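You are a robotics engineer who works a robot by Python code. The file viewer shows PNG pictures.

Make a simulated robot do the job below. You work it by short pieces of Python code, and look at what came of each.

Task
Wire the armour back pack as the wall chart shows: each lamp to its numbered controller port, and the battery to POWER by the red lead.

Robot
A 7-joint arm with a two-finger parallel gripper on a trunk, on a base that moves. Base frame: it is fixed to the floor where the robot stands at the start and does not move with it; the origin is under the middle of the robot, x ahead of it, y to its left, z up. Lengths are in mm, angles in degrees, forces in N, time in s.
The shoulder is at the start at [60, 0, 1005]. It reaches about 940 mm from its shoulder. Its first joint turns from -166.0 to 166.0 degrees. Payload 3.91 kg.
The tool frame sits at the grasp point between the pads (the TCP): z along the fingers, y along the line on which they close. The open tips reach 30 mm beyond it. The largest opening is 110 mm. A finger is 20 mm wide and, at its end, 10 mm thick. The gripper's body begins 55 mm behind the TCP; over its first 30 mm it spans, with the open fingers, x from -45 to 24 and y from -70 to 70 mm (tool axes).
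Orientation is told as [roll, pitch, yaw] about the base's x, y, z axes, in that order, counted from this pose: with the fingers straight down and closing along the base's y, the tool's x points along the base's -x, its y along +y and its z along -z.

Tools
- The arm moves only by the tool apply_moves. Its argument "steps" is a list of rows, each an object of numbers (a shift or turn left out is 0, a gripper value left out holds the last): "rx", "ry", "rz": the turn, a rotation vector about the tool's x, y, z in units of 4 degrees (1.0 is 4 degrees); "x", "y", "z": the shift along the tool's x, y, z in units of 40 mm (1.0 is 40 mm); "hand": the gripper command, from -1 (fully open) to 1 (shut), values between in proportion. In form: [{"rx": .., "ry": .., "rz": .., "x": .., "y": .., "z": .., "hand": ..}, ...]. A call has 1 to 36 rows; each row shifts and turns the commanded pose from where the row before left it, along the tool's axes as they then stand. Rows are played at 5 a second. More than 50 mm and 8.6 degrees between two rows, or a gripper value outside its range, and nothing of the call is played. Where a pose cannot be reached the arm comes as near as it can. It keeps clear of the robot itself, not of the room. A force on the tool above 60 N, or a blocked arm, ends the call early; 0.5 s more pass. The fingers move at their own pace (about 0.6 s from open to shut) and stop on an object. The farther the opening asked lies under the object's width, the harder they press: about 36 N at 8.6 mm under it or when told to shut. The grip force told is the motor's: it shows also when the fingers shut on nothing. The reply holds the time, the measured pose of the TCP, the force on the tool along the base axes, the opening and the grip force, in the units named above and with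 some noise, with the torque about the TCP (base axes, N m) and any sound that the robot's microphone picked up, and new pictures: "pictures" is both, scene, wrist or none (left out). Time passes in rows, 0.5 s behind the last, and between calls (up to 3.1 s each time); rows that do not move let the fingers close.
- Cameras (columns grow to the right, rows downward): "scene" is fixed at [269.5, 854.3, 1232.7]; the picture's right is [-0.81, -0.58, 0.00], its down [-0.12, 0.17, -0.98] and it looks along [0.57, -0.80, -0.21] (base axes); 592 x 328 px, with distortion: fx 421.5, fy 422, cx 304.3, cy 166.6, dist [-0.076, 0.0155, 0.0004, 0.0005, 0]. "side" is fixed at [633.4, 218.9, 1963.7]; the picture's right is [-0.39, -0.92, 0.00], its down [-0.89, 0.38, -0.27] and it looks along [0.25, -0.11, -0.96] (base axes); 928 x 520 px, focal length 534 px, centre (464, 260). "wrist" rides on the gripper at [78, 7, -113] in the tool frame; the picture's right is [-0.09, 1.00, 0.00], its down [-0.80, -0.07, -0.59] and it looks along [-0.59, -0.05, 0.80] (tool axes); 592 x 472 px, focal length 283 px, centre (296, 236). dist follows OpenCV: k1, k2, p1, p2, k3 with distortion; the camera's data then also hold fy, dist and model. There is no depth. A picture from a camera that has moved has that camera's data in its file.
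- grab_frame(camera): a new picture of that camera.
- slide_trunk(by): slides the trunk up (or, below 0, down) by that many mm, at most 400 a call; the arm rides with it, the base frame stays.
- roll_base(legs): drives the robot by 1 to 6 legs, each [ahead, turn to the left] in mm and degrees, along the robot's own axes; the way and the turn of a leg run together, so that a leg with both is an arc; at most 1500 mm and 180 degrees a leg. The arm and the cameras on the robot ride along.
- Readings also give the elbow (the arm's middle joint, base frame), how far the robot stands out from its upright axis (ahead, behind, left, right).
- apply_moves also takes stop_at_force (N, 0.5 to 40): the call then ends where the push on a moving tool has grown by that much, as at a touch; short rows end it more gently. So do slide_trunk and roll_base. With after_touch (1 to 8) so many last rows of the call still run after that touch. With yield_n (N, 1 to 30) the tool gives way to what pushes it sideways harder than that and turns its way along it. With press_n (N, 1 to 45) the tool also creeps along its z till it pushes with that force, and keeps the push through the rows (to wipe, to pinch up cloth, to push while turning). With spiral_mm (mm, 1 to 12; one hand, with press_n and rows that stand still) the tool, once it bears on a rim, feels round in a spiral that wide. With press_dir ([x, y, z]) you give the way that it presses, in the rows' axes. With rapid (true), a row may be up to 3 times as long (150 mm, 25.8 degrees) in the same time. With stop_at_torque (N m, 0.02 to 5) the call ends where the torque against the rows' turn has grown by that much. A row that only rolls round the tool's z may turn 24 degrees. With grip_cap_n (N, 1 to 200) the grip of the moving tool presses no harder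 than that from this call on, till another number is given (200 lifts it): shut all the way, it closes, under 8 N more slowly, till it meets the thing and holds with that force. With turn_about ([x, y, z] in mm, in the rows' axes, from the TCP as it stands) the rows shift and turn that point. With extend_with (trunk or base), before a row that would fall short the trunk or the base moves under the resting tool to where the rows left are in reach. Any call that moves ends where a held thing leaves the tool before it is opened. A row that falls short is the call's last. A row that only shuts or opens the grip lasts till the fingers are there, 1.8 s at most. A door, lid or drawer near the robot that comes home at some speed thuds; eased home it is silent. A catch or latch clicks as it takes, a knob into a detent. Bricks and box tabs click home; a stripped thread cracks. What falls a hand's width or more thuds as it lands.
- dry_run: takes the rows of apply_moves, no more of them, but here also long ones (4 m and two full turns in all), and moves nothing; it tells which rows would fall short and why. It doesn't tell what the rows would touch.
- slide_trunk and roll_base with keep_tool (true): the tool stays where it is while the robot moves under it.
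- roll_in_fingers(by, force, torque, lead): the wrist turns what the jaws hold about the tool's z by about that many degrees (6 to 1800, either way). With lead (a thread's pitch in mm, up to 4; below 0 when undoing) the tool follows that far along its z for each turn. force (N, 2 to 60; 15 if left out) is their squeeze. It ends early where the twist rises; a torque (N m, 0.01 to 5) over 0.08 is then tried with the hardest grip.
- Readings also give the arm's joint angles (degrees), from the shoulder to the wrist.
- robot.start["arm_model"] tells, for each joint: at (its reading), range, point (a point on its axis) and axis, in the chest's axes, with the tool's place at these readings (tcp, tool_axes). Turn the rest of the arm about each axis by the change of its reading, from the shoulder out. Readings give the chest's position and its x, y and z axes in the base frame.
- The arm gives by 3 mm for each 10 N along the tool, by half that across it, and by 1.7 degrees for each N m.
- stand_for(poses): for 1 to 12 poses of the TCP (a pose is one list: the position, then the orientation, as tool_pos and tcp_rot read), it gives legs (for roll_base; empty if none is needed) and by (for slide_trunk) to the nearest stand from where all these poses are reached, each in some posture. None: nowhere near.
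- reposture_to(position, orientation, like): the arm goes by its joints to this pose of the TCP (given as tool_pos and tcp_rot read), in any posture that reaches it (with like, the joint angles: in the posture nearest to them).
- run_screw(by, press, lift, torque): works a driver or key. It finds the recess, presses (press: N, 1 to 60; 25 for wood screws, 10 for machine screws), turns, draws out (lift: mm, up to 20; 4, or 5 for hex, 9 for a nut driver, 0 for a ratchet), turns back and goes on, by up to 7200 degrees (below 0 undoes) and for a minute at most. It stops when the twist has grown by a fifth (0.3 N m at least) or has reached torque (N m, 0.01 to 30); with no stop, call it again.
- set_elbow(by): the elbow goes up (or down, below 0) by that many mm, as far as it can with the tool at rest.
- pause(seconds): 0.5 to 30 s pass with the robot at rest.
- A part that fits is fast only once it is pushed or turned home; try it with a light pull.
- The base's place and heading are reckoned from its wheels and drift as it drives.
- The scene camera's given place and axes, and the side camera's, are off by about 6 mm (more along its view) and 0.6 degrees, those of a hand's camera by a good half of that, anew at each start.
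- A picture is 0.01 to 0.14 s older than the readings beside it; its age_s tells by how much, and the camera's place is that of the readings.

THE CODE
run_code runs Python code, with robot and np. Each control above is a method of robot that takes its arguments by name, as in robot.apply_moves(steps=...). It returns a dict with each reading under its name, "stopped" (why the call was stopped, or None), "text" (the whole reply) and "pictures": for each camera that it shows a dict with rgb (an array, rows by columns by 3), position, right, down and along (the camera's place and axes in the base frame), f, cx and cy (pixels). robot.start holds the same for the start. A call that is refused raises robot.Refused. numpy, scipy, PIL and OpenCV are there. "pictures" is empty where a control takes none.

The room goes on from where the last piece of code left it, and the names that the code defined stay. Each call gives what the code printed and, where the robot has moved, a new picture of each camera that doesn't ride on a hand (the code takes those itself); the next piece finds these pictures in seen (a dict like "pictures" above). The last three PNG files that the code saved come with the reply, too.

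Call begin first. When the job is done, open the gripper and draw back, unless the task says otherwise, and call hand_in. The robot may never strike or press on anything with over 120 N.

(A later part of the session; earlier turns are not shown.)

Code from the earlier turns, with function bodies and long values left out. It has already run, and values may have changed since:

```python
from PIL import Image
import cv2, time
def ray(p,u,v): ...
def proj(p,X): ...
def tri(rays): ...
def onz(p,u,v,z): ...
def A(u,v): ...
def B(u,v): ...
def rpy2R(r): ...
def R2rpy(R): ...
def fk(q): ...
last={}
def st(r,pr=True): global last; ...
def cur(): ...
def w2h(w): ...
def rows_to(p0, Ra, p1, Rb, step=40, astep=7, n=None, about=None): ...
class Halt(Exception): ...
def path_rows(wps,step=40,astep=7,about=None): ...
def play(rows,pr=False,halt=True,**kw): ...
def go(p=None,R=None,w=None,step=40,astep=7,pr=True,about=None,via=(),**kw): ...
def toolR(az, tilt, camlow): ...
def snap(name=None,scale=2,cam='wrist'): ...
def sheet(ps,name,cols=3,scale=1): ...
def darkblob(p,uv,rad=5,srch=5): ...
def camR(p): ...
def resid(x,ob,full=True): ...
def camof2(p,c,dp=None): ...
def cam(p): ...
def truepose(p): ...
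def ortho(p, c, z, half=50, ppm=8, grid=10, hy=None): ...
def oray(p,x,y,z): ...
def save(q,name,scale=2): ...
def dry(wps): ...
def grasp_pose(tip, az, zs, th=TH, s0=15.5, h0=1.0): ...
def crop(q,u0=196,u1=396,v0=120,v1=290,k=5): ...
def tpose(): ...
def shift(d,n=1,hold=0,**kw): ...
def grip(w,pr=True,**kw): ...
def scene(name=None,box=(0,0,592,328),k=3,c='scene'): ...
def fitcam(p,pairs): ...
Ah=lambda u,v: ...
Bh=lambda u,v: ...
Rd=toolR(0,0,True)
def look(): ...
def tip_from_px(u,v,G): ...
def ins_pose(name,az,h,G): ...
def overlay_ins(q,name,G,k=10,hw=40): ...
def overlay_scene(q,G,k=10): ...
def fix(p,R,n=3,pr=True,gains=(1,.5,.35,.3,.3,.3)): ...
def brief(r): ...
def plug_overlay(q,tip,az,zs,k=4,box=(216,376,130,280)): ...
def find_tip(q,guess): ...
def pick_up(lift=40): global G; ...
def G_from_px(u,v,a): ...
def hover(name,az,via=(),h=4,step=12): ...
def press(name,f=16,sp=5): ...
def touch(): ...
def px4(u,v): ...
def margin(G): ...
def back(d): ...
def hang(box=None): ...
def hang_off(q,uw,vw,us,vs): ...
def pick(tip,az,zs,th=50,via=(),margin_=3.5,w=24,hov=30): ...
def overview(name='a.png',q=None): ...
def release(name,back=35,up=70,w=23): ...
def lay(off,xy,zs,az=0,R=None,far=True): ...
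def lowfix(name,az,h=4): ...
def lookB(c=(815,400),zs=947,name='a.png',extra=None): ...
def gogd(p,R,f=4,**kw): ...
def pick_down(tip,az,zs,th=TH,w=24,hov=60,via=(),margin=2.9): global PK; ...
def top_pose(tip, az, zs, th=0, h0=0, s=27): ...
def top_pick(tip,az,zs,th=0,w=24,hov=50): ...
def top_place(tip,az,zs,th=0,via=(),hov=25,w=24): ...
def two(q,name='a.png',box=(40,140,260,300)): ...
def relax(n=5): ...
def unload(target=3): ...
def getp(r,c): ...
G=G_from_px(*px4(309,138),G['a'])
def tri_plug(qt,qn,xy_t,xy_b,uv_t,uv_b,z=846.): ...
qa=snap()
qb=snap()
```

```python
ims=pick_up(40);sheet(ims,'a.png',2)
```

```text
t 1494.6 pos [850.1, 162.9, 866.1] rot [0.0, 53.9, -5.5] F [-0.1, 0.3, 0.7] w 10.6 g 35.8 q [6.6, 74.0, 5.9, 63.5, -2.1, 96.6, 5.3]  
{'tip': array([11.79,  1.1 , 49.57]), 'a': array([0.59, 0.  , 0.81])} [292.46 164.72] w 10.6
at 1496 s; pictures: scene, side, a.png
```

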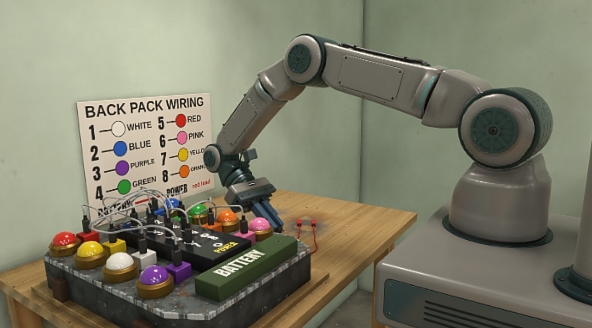

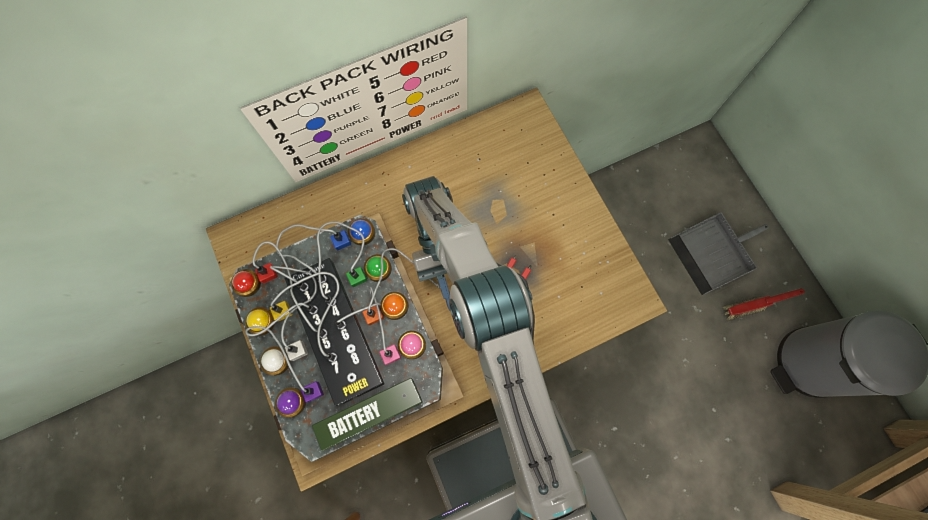

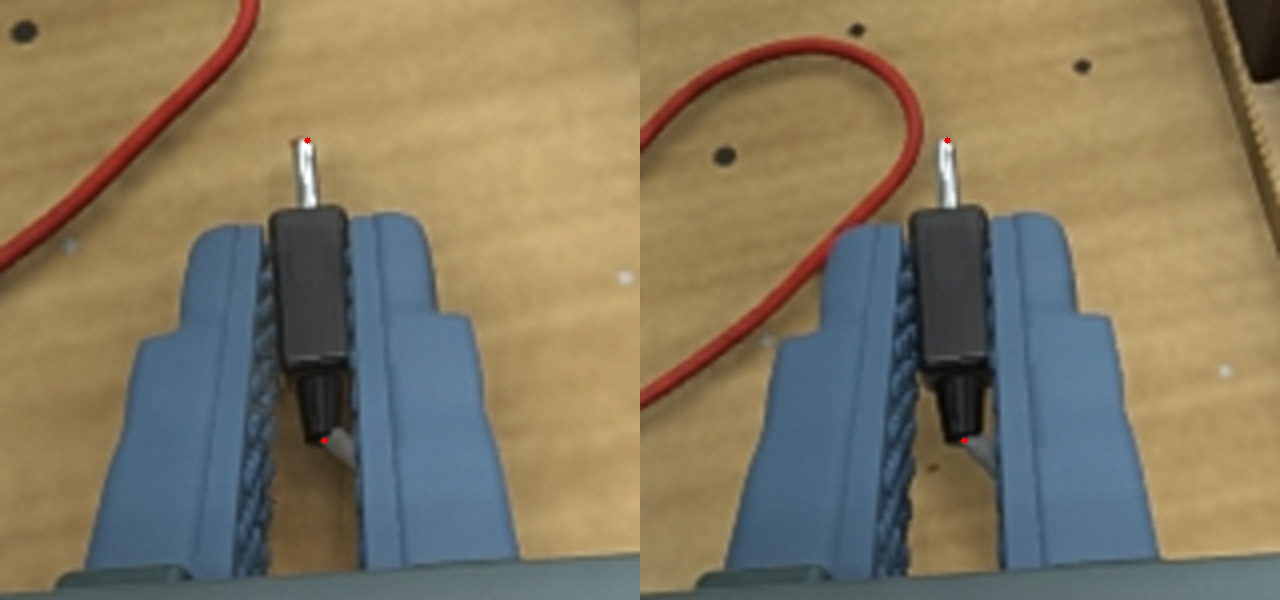

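```python
G=G_from_px(*px4(306,140),G['a']);print(G,margin(G))
go([845,165,1020],toolR(178,30,False),step=10,astep=4,pr=False)
go([820,230,1100],toolR(180,0,False),step=10,astep=4,pr=False)
pi_,Ri=ins_pose('p8',10,75,G)
go(pi_,Ri,step=8,astep=3,pr=False)
qa=overview('a.png')
```

```text
{'tip': array([11.85,  0.81, 49.86]), 'a': array([0.59, 0.  , 0.81])} 4.862236740797574
at 1507 s; pictures: scene, side, a.png
```

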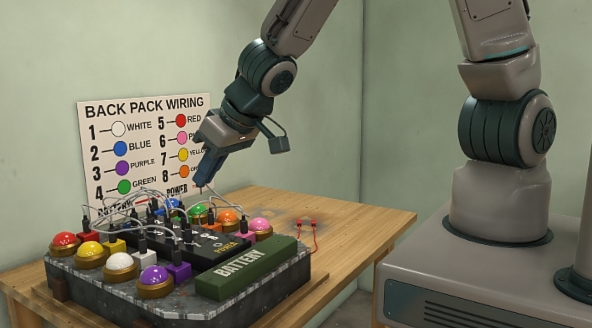

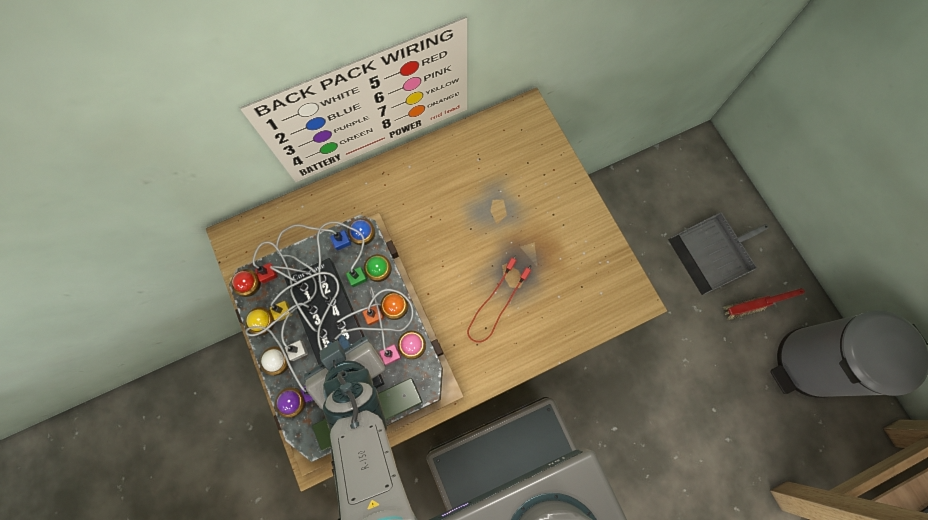

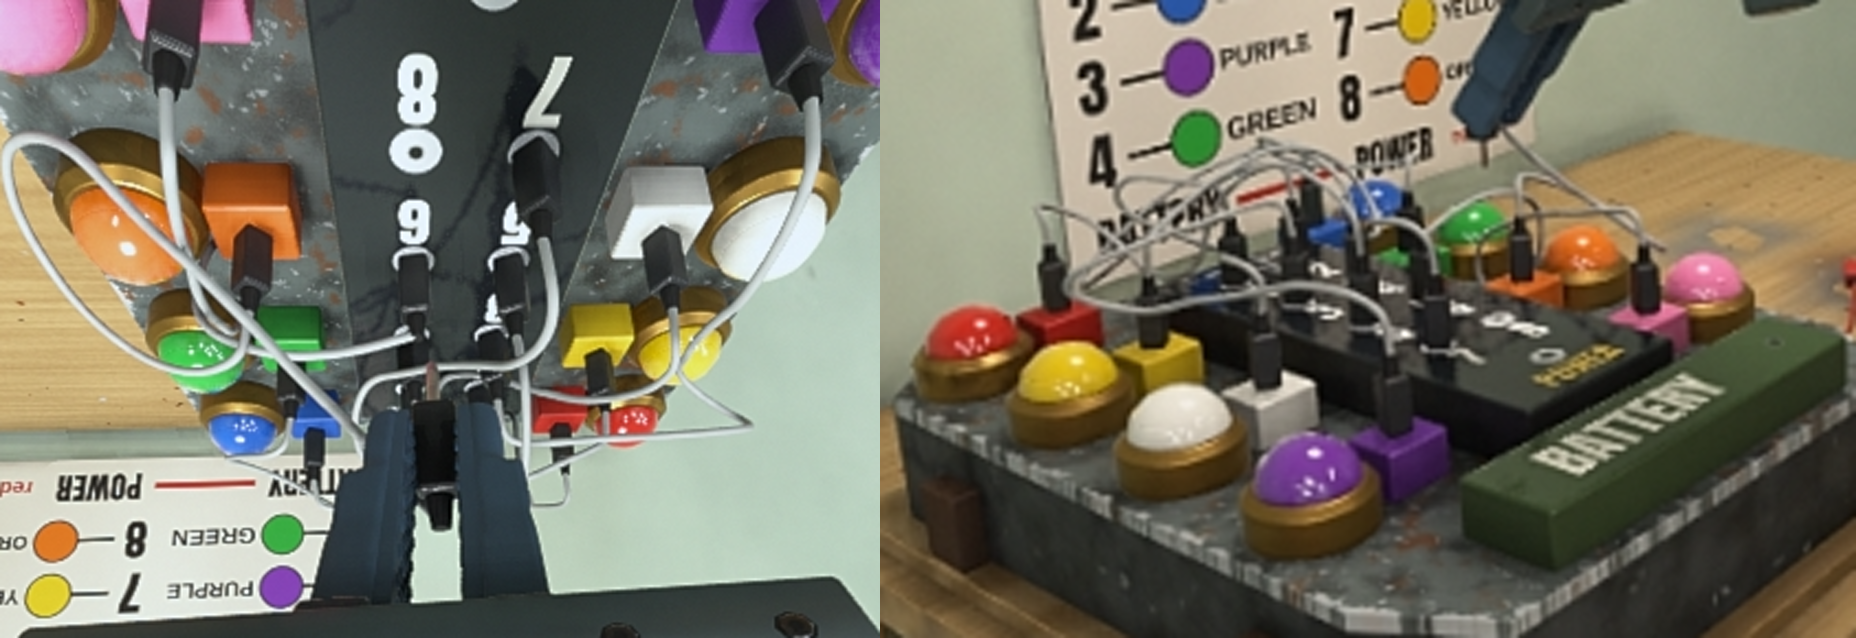

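```python
pi_,Ri=ins_pose('p8',10,4,G)
r=gogd(pi_,Ri,step=5);q=fix(pi_,Ri,n=3)
sheet([overlay_ins(q,'p8',G,6),overlay_scene(q,G,6)],'a.png',2)
qa=overview('b.png')
```

```text
fix err [-0.65  0.35  0.22] 0.18 q [-76.3, 38.1, -54.6, 133.9, -47.5, -18.8, 78.8]
 tip-hole [-0.77  0.25  4.16]
at 1513 s; pictures: scene, side, a.png, b.png
```

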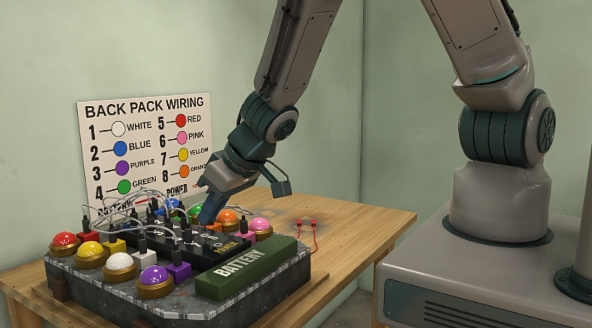

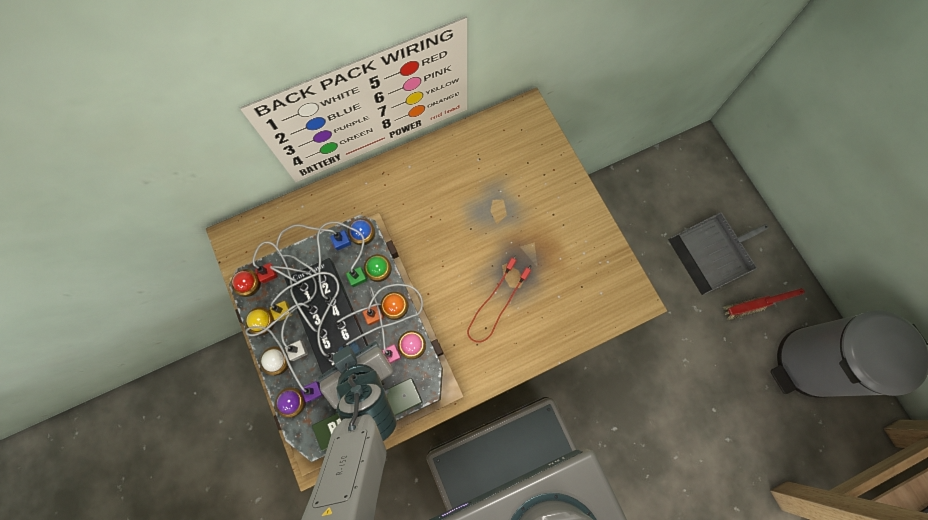

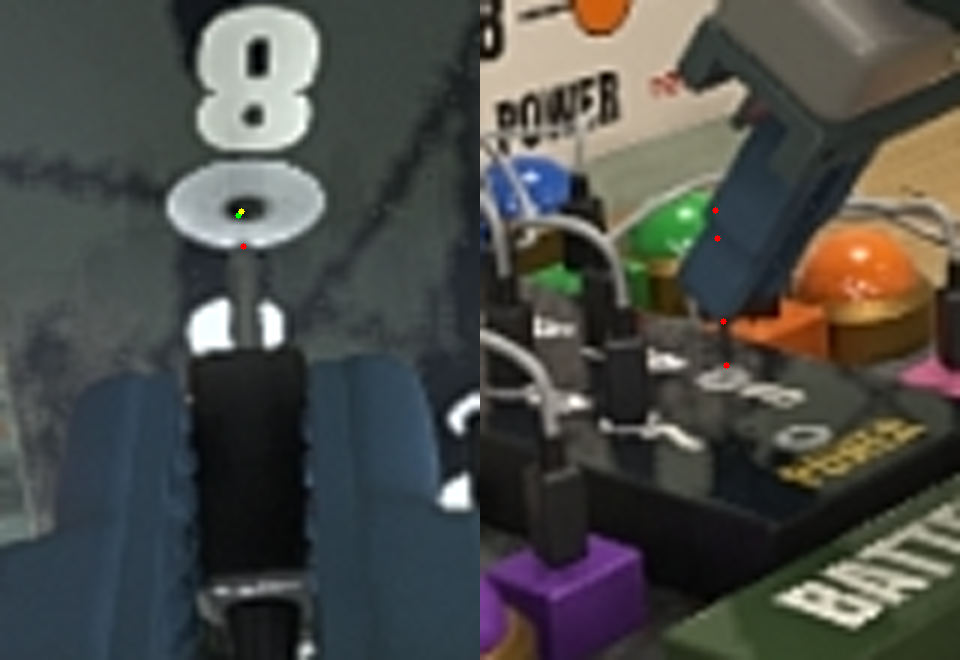

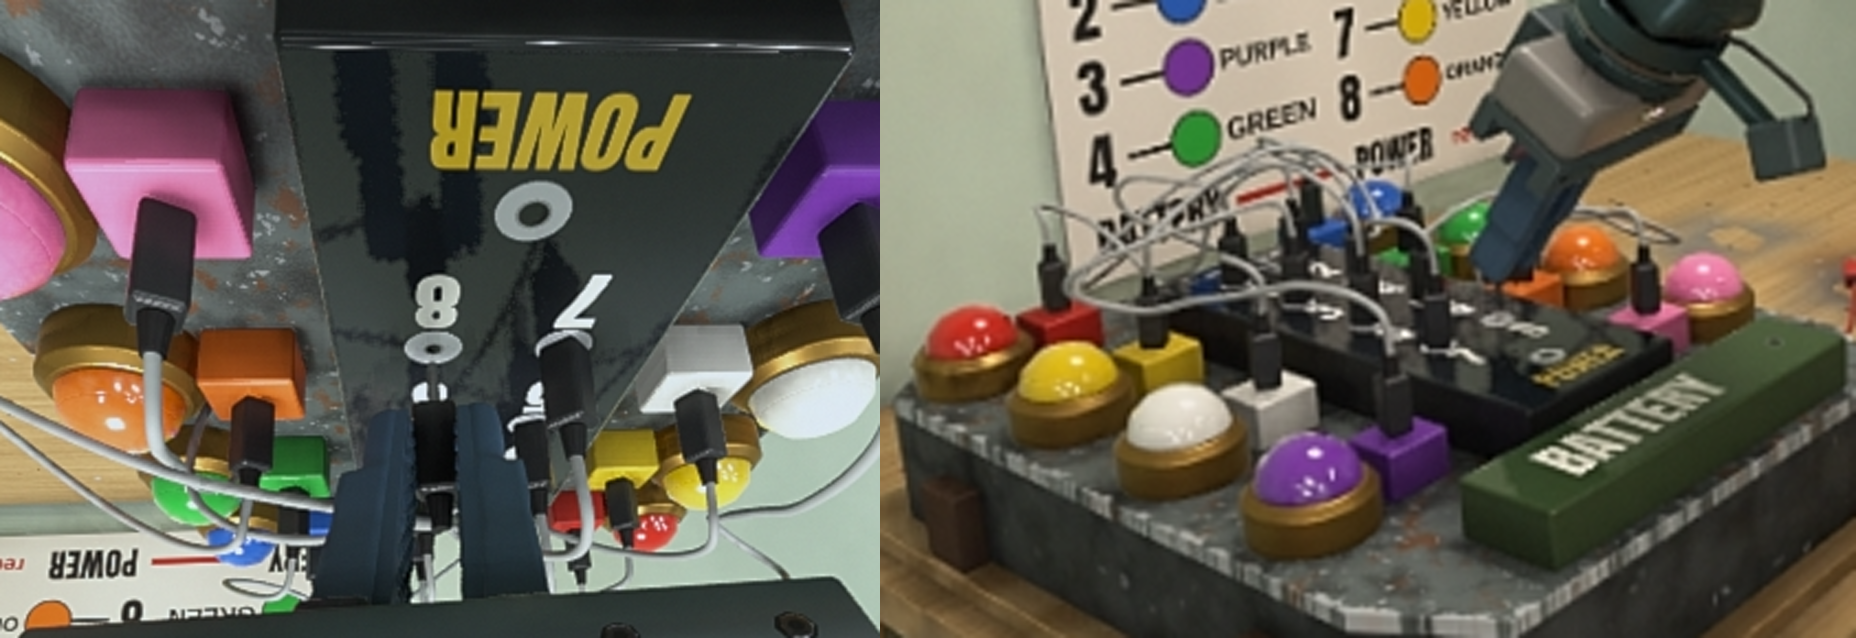

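```python
d=dry([(cur()[0]+[0,0,-24],None)])
if 'every row is in reach' in d['text']: r=press('p8')
```

```text
every row is in reach
t 1517.8 pos [797.6, 377.8, 979.7] rot [0.2, -38.8, 10.4] F [-2.6, -1.2, 1.6] w 10.6 g 35.5 q [-79.0, 45.5, -57.3, 135.5, -38.4, -26.8, 74.9] STOP stopped in row 10: it sank and bears again, or is held from two sides; the commanded pose is now the measured one
['force: [-2.6, -1.2, 1.6]', 'mean force: [-0.3, 0.32, 5.73]', 'torque: [-0.03, 0.11, 0.02]', 'gripper_width: 10.6', 'grip_force: 35.5', 'the tool went since the first touch: [-1.8, -0.5, -9.9]', 'heard: snap', 'stopped in row 10: it sank and bears again, or is held from two sides; the commanded pose is now the measured one']
 tip-hole [  0.67   1.08 -13.79]
at 1518 s; pictures: scene, side, b.png
```

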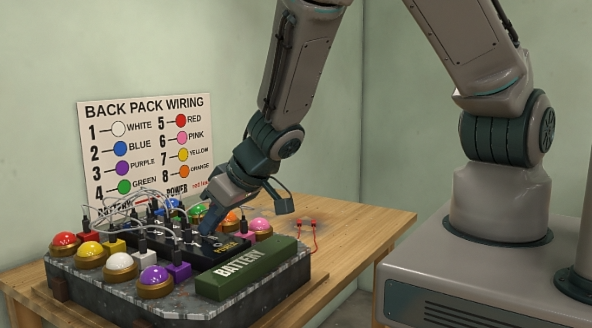

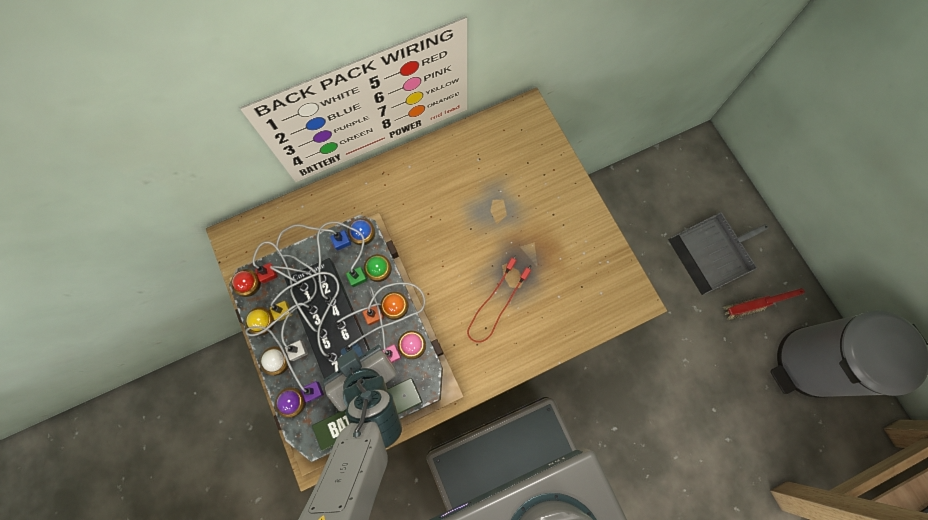

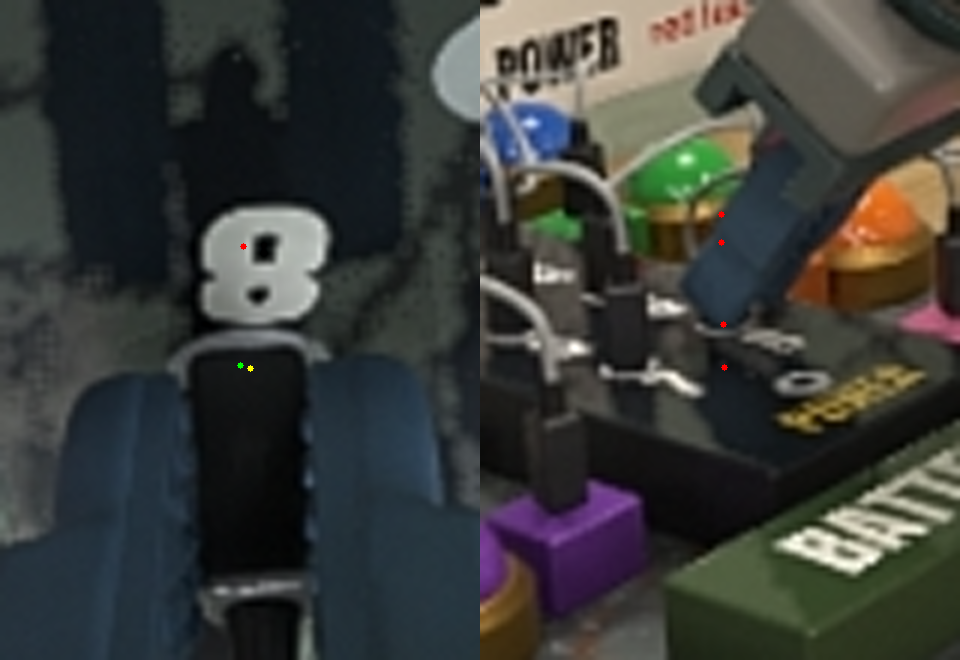

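```python
p,R=cur();d=dry([(p-R[:,2]*28,R),(p-R[:,2]*28+[0,0,90],R)])
print([ (j['range']) for j in robot.start['arm_model']['joints']] if 'joints' in robot.start['arm_model'] else robot.start['arm_model'].keys())
if 'every row is in reach' in d['text']:
    q=release('p8',back=28,up=90,w=21);st(last)
    go([850,330,1200],Rd,step=20,pr=True)
    qa=overview('a.png')
```

```text
every row is in reach
dict_keys(['at', 'range', 'point', 'axis', 'slides', 'tcp', 'tool_axes'])
 pull [-1.7, -2.2, 1.0] [-4.0, -0.8, -2.0] [  0.8  -0.6 -15.1] []
  off by 4.5 mm 0.3 deg
t 1528.6 pos [780.8, 378.8, 1091.2] rot [0.4, -39.0, 10.5] F [0.1, 0.5, -0.4] w 20.9 g 0.0 q [-85.5, 17.6, -60.1, 135.5, -50.5, -2.2, 73.3]  
t 1530.9 pos [849.8, 326.8, 1200.5] rot [-0.3, -0.1, -0.1] F [-0.6, 0.2, 0.5] w 20.9 g 0.0 q [-23.4, 18.8, -8.5, 92.4, 2.7, 69.0, 15.7]  
  off by 3.2 mm 0.3 deg
at 1531 s; pictures: scene, side, a.png
```

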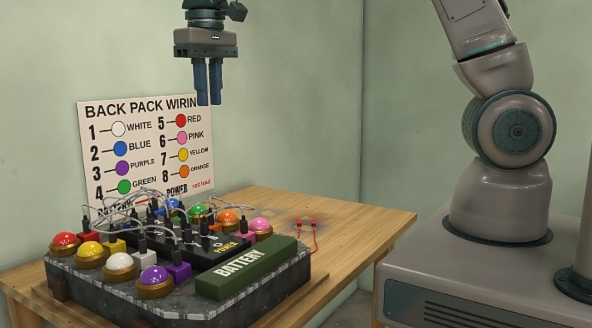

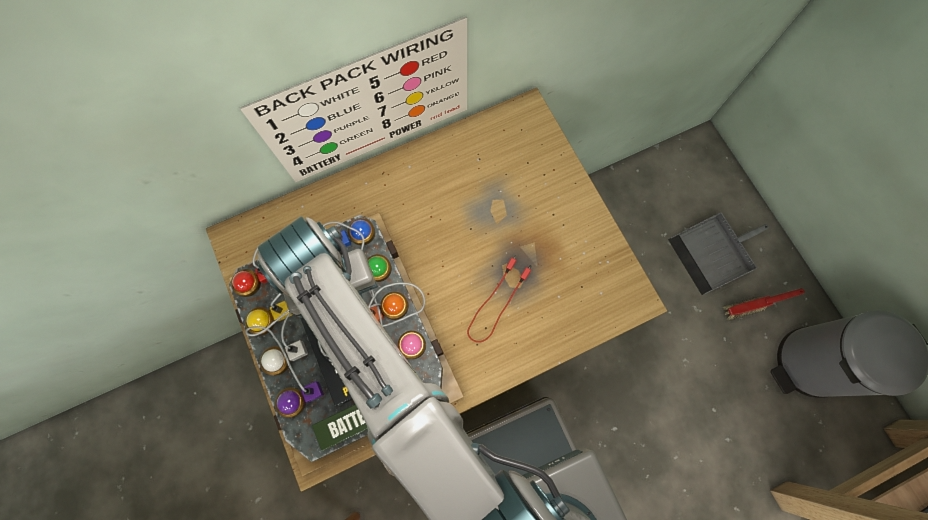

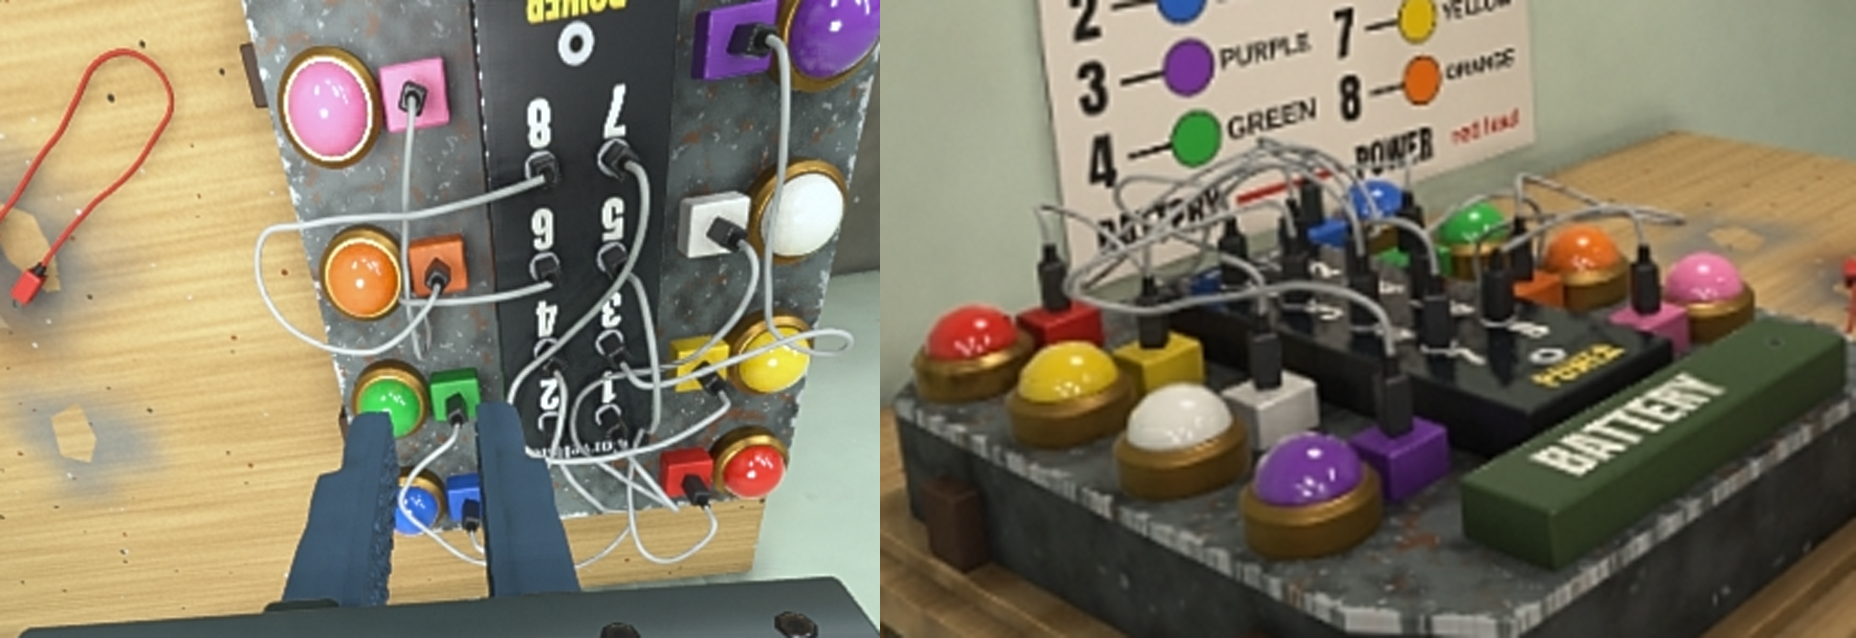

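```python
print(robot.start['arm_model']['range'])
go([890,100,1100],Rd,step=25,pr=False)
go([905,5,930],Rd,step=20,pr=False,w=50);qa=snap()
go([875,5,935],toolR(180,25,False),step=10,astep=4,pr=False);qb=snap()
sheet([ortho(qa,(865,5),846,45,10,5),ortho(qb,(865,5),846,45,10,5)],'a.png',2)
```

```text
[[-164.0, 164.0], [-84.0, 118.0], [-147.0, 147.0], [2.0, 147.0], [-164.0, 164.0], [-115.0, 115.0], [-172.0, 172.0]]
  off by 4.1 mm 0.3 deg
  off by 3.9 mm 0.3 deg
at 1539 s; pictures: scene, side, a.png
```

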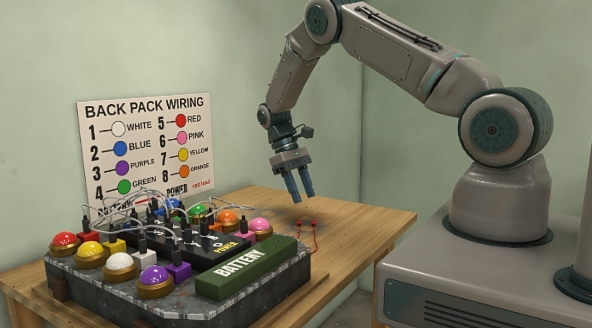

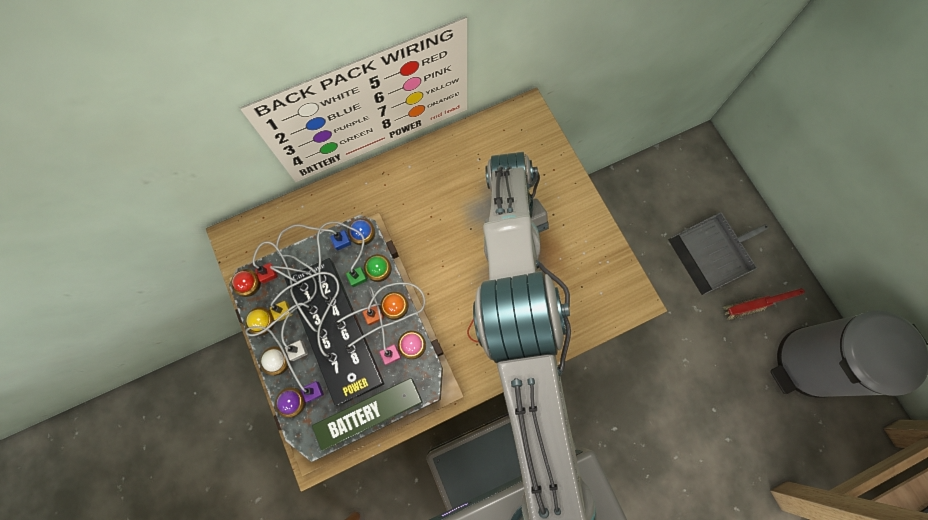

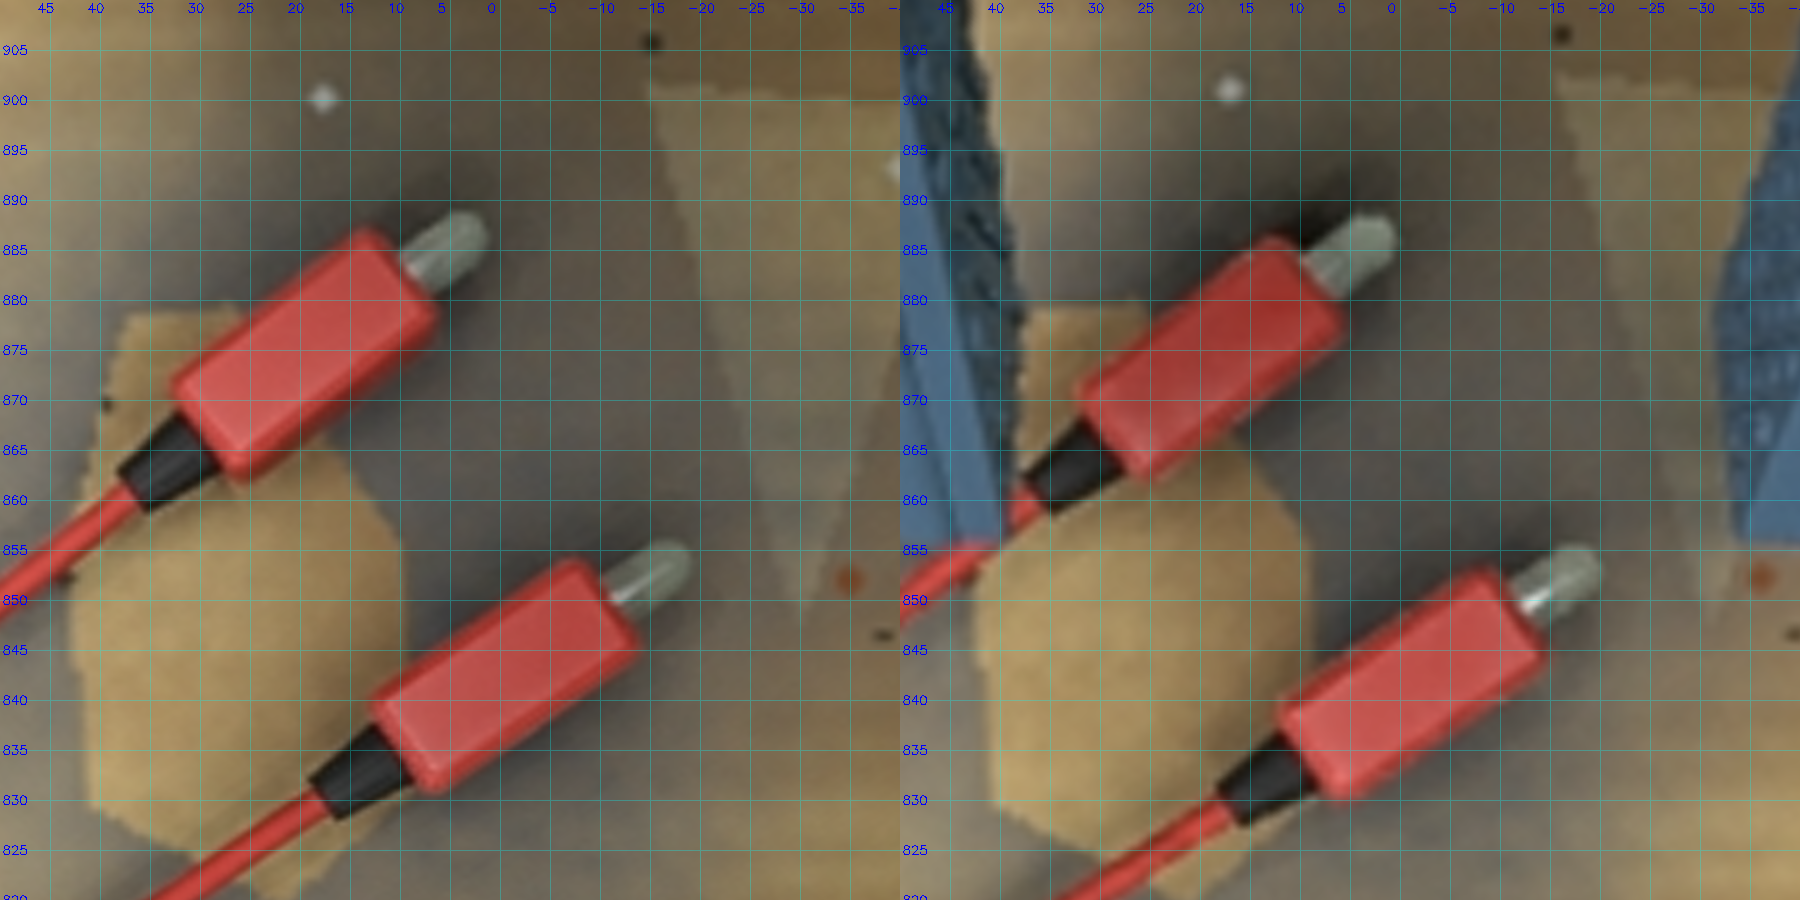

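```python
az=-56;a=np.array([np.cos(np.radians(az)),np.sin(np.radians(az))]);tv=np.array([854.2,-19.2])+4.8*a
via=[([860,10,1030],toolR(180,0,False)),([850,10,1030],toolR(240,5,False)),([840,15,1010],toolR(304,20,False))]
try:
    im=pick(tv,az,840,th=54,via=via,margin_=4.5)
    Image.fromarray(np.hstack([im,cv2.resize(scene(None,(220,130,340,240),5)[0],(640,600))])).save('a.png')
except Halt as e: print(e)
```

```text
fix err [0.59 0.36 1.27] 0.39 q [-51.3, 87.4, -62.1, 127.2, -24.0, -22.1, -61.2]
t 1554.3 pos [829.9, 16.4, 866.4] rot [0.2, 53.9, 124.0] F [0.9, 0.5, 1.2] w 23.8 g 0.7 q [-51.3, 89.1, -61.2, 126.3, -22.7, -22.1, -60.7] STOP stopped in row 11: the force on the tool changed by as much as was asked; the commanded pose now lies on the row's line, as far along as the tool got
 touch True corner h 1.36 d [0.1  1.09 1.41]
at 1555 s; pictures: scene, side, a.png
```

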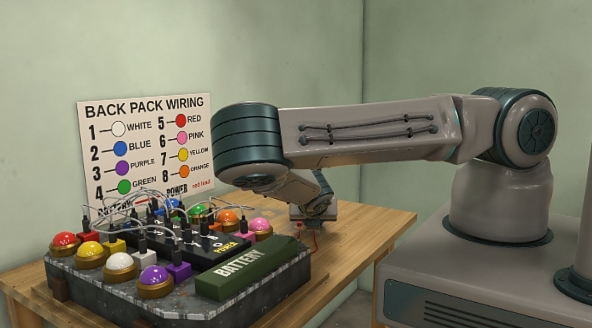

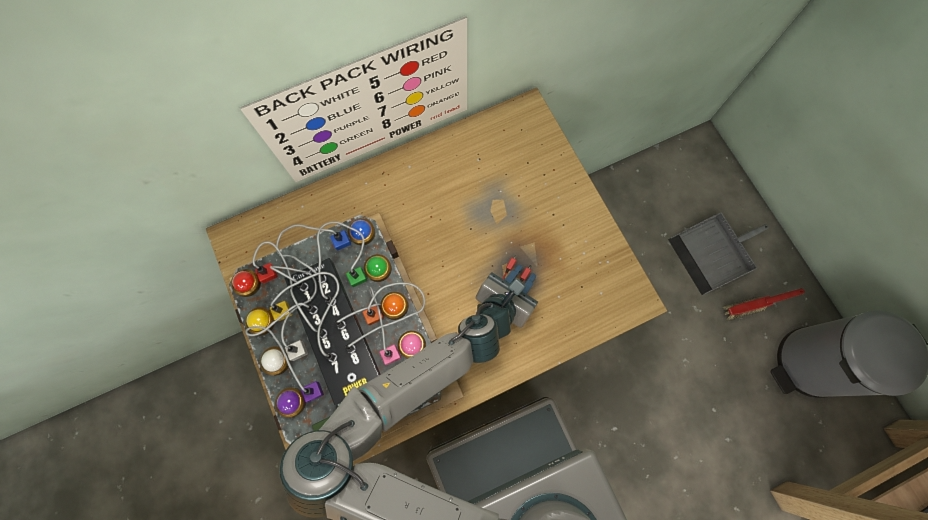

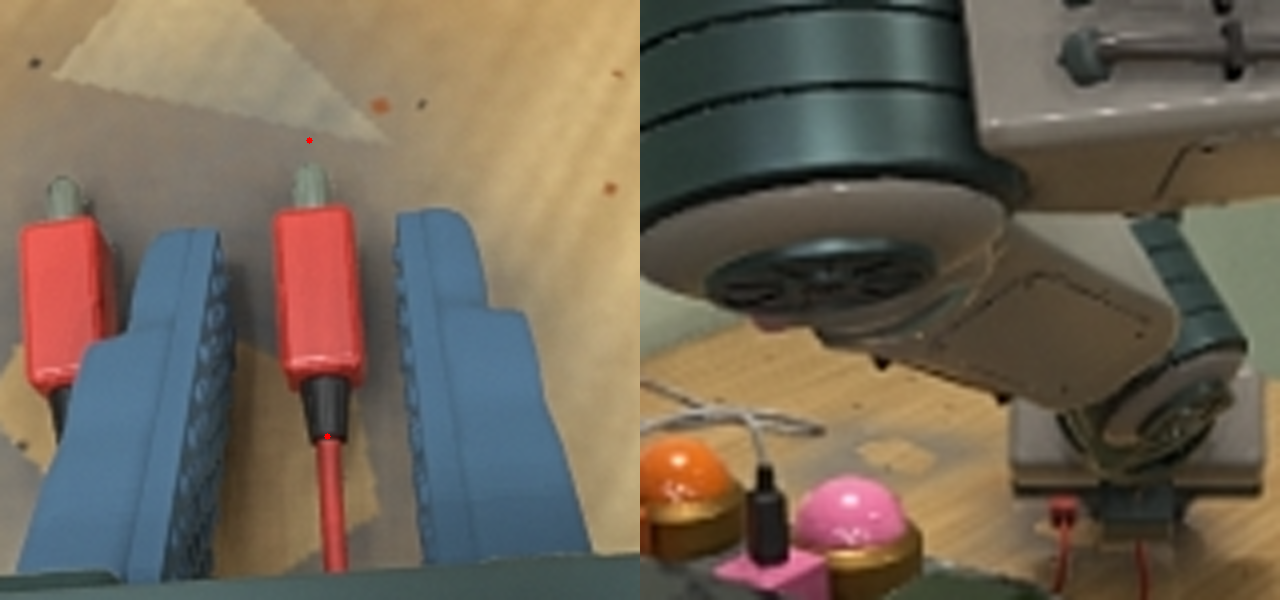

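```python
ims=pick_up(40);sheet(ims,'a.png',2);print(last['elbow'] if 'elbow' in last else last['text'])
```

```text
t 1555.3 pos [829.5, 16.3, 866.2] rot [0.3, 54.4, 124.0] F [-0.1, 0.0, 0.1] w 11.0 g 35.9 q [-51.7, 89.7, -61.3, 126.3, -22.2, -22.0, -60.6]  
{'tip': array([11.22,  1.1 , 51.24]), 'a': array([0.59, 0.  , 0.81])} [292.57 164.56] w 11.0
[631.1, 456.6, 1172.3]
at 1557 s; pictures: scene, side, a.png
```

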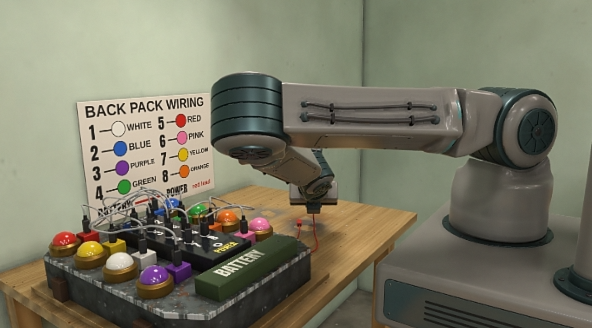

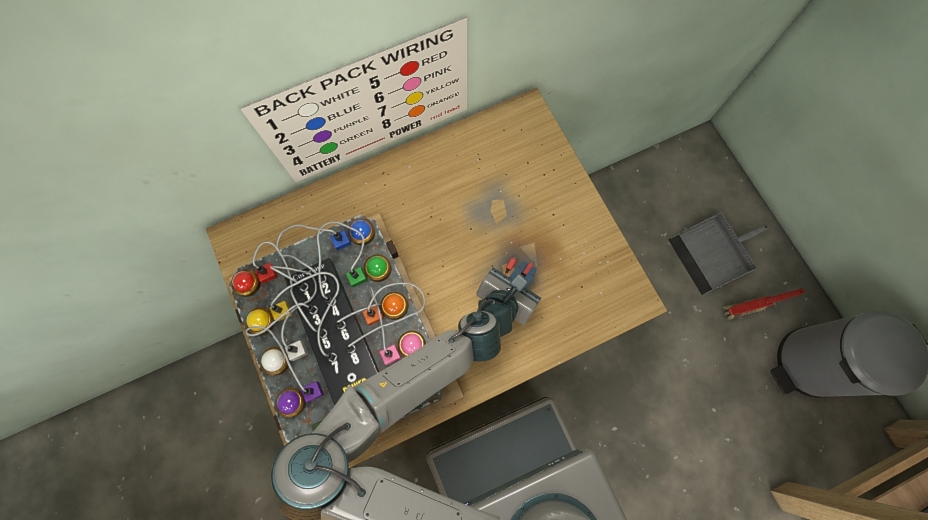

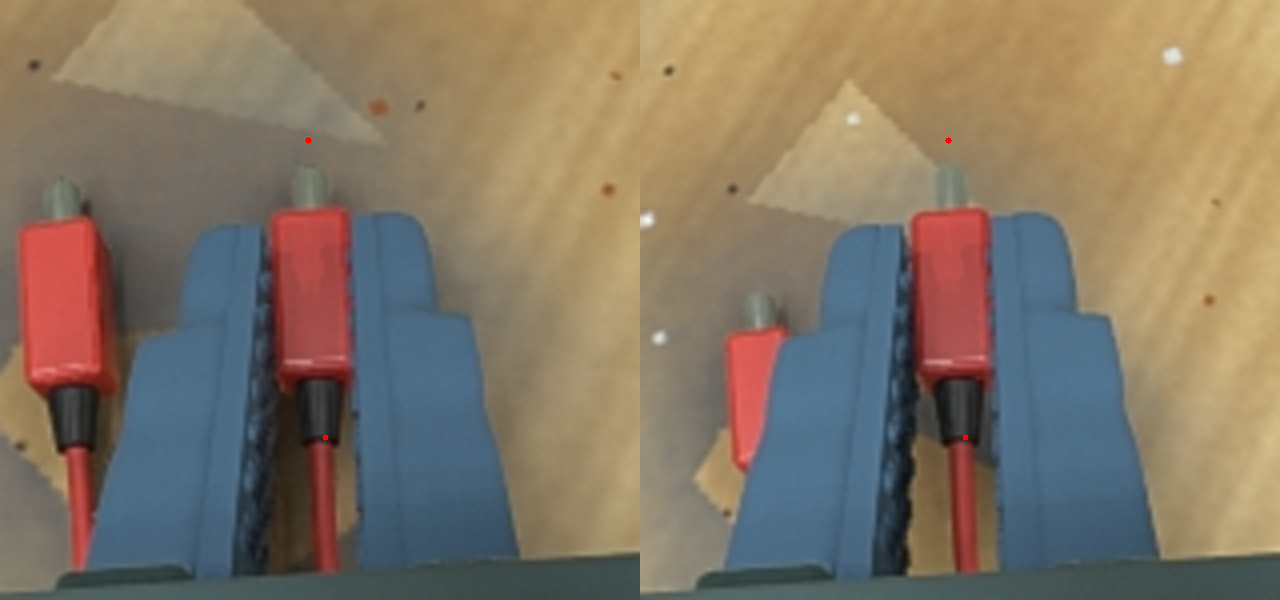

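```python
G=G_from_px(*px4(309,165),G['a']);print(G,margin(G)+4.8)
go([860,20,1050],toolR(304,20,False),step=12,astep=3,pr=True)
go([860,40,1180],toolR(270,0,False),step=12,astep=4,pr=True)
go([850,50,1290],Rd,step=10,astep=5,pr=True)
go([740,150,1290],Rd,step=10)
q,im=hang();Image.fromarray(im).save('a.png')
```

```text
{'tip': array([ 9.25,  1.06, 46.24]), 'a': array([0.59, 0.  , 0.81])} 5.196763424384794
t 1560.1 pos [859.7, 19.3, 1051.8] rot [-0.2, 19.6, 124.0] F [0.2, 0.2, 0.0] w 11.0 g 35.8 q [17.2, 24.7, 4.6, 113.0, -30.3, 31.3, -111.7]  
t 1562.9 pos [860.3, 39.4, 1178.6] rot [0.1, 0.2, 89.9] F [0.1, 0.6, 1.1] w 11.0 g 36.1 q [23.1, 20.6, 8.6, 93.5, -3.5, 66.2, -102.5]  
t 1567.0 pos [850.1, 50.1, 1290.4] rot [0.0, -0.2, 0.3] F [-0.2, 0.9, 0.3] w 11.0 g 36.5 q [12.1, 15.5, -4.5, 82.2, 1.2, 82.1, -15.8]  
t 1570.5 pos [740.8, 150.6, 1290.7] rot [-0.1, -0.2, -0.2] F [-0.1, -0.9, -0.1] w 11.0 g 35.5 q [5.2, -3.5, 0.5, 105.3, 0.0, 77.9, -3.5]
at 1574 s; pictures: scene, side, a.png
```

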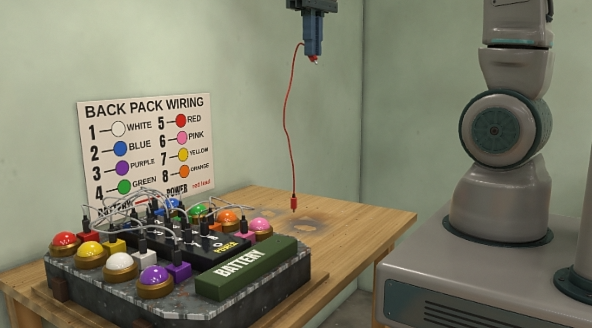

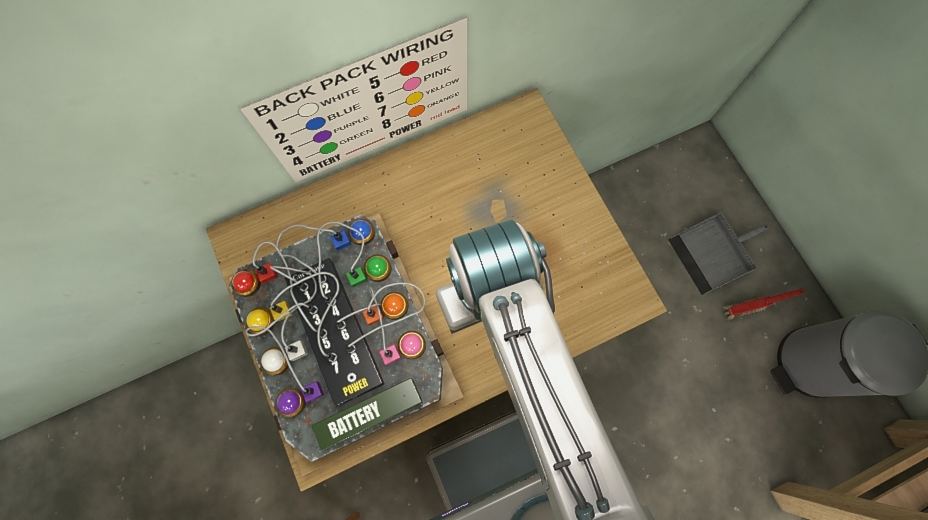

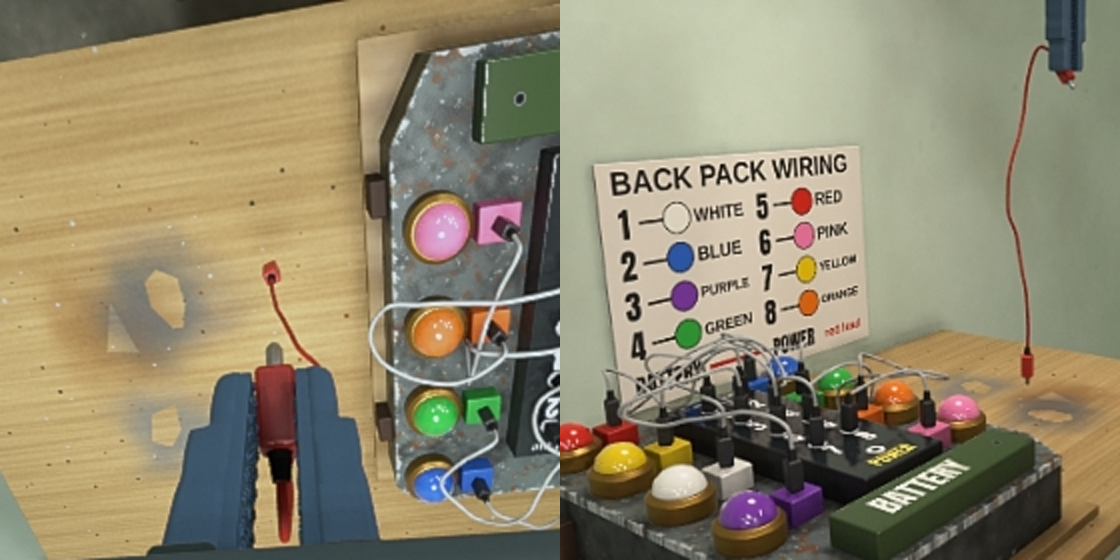

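```python
off=hang_off(q,271,272,1027,364)+[0,0,4.8]
q=lay(off,(715,155),840,az=-20)
print(cur()[0])
Image.fromarray(np.hstack([ortho(q,(770,150),846,100,3.5,20),cv2.resize(scene(None,(180,60,380,260),4)[0],(700,700),interpolation=cv2.INTER_AREA)])).save('a.png')
pi_,Ri=ins_pose('batt',-60,4,G)
dry([([800,190,1060],toolR(0,0,True)),([740,270,1050],toolR(-40,15,True)),(pi_+[0,0,35],Ri),(pi_+[0,0,-20],Ri)])
```

```text
B [798.1  140.76 949.26] [0.2 0.2] off [  59.63  -10.45 -367.76]
[ 814.9  109.2 1110.6]
every row is in reach
at 1592 s; pictures: scene, side, a.png
```

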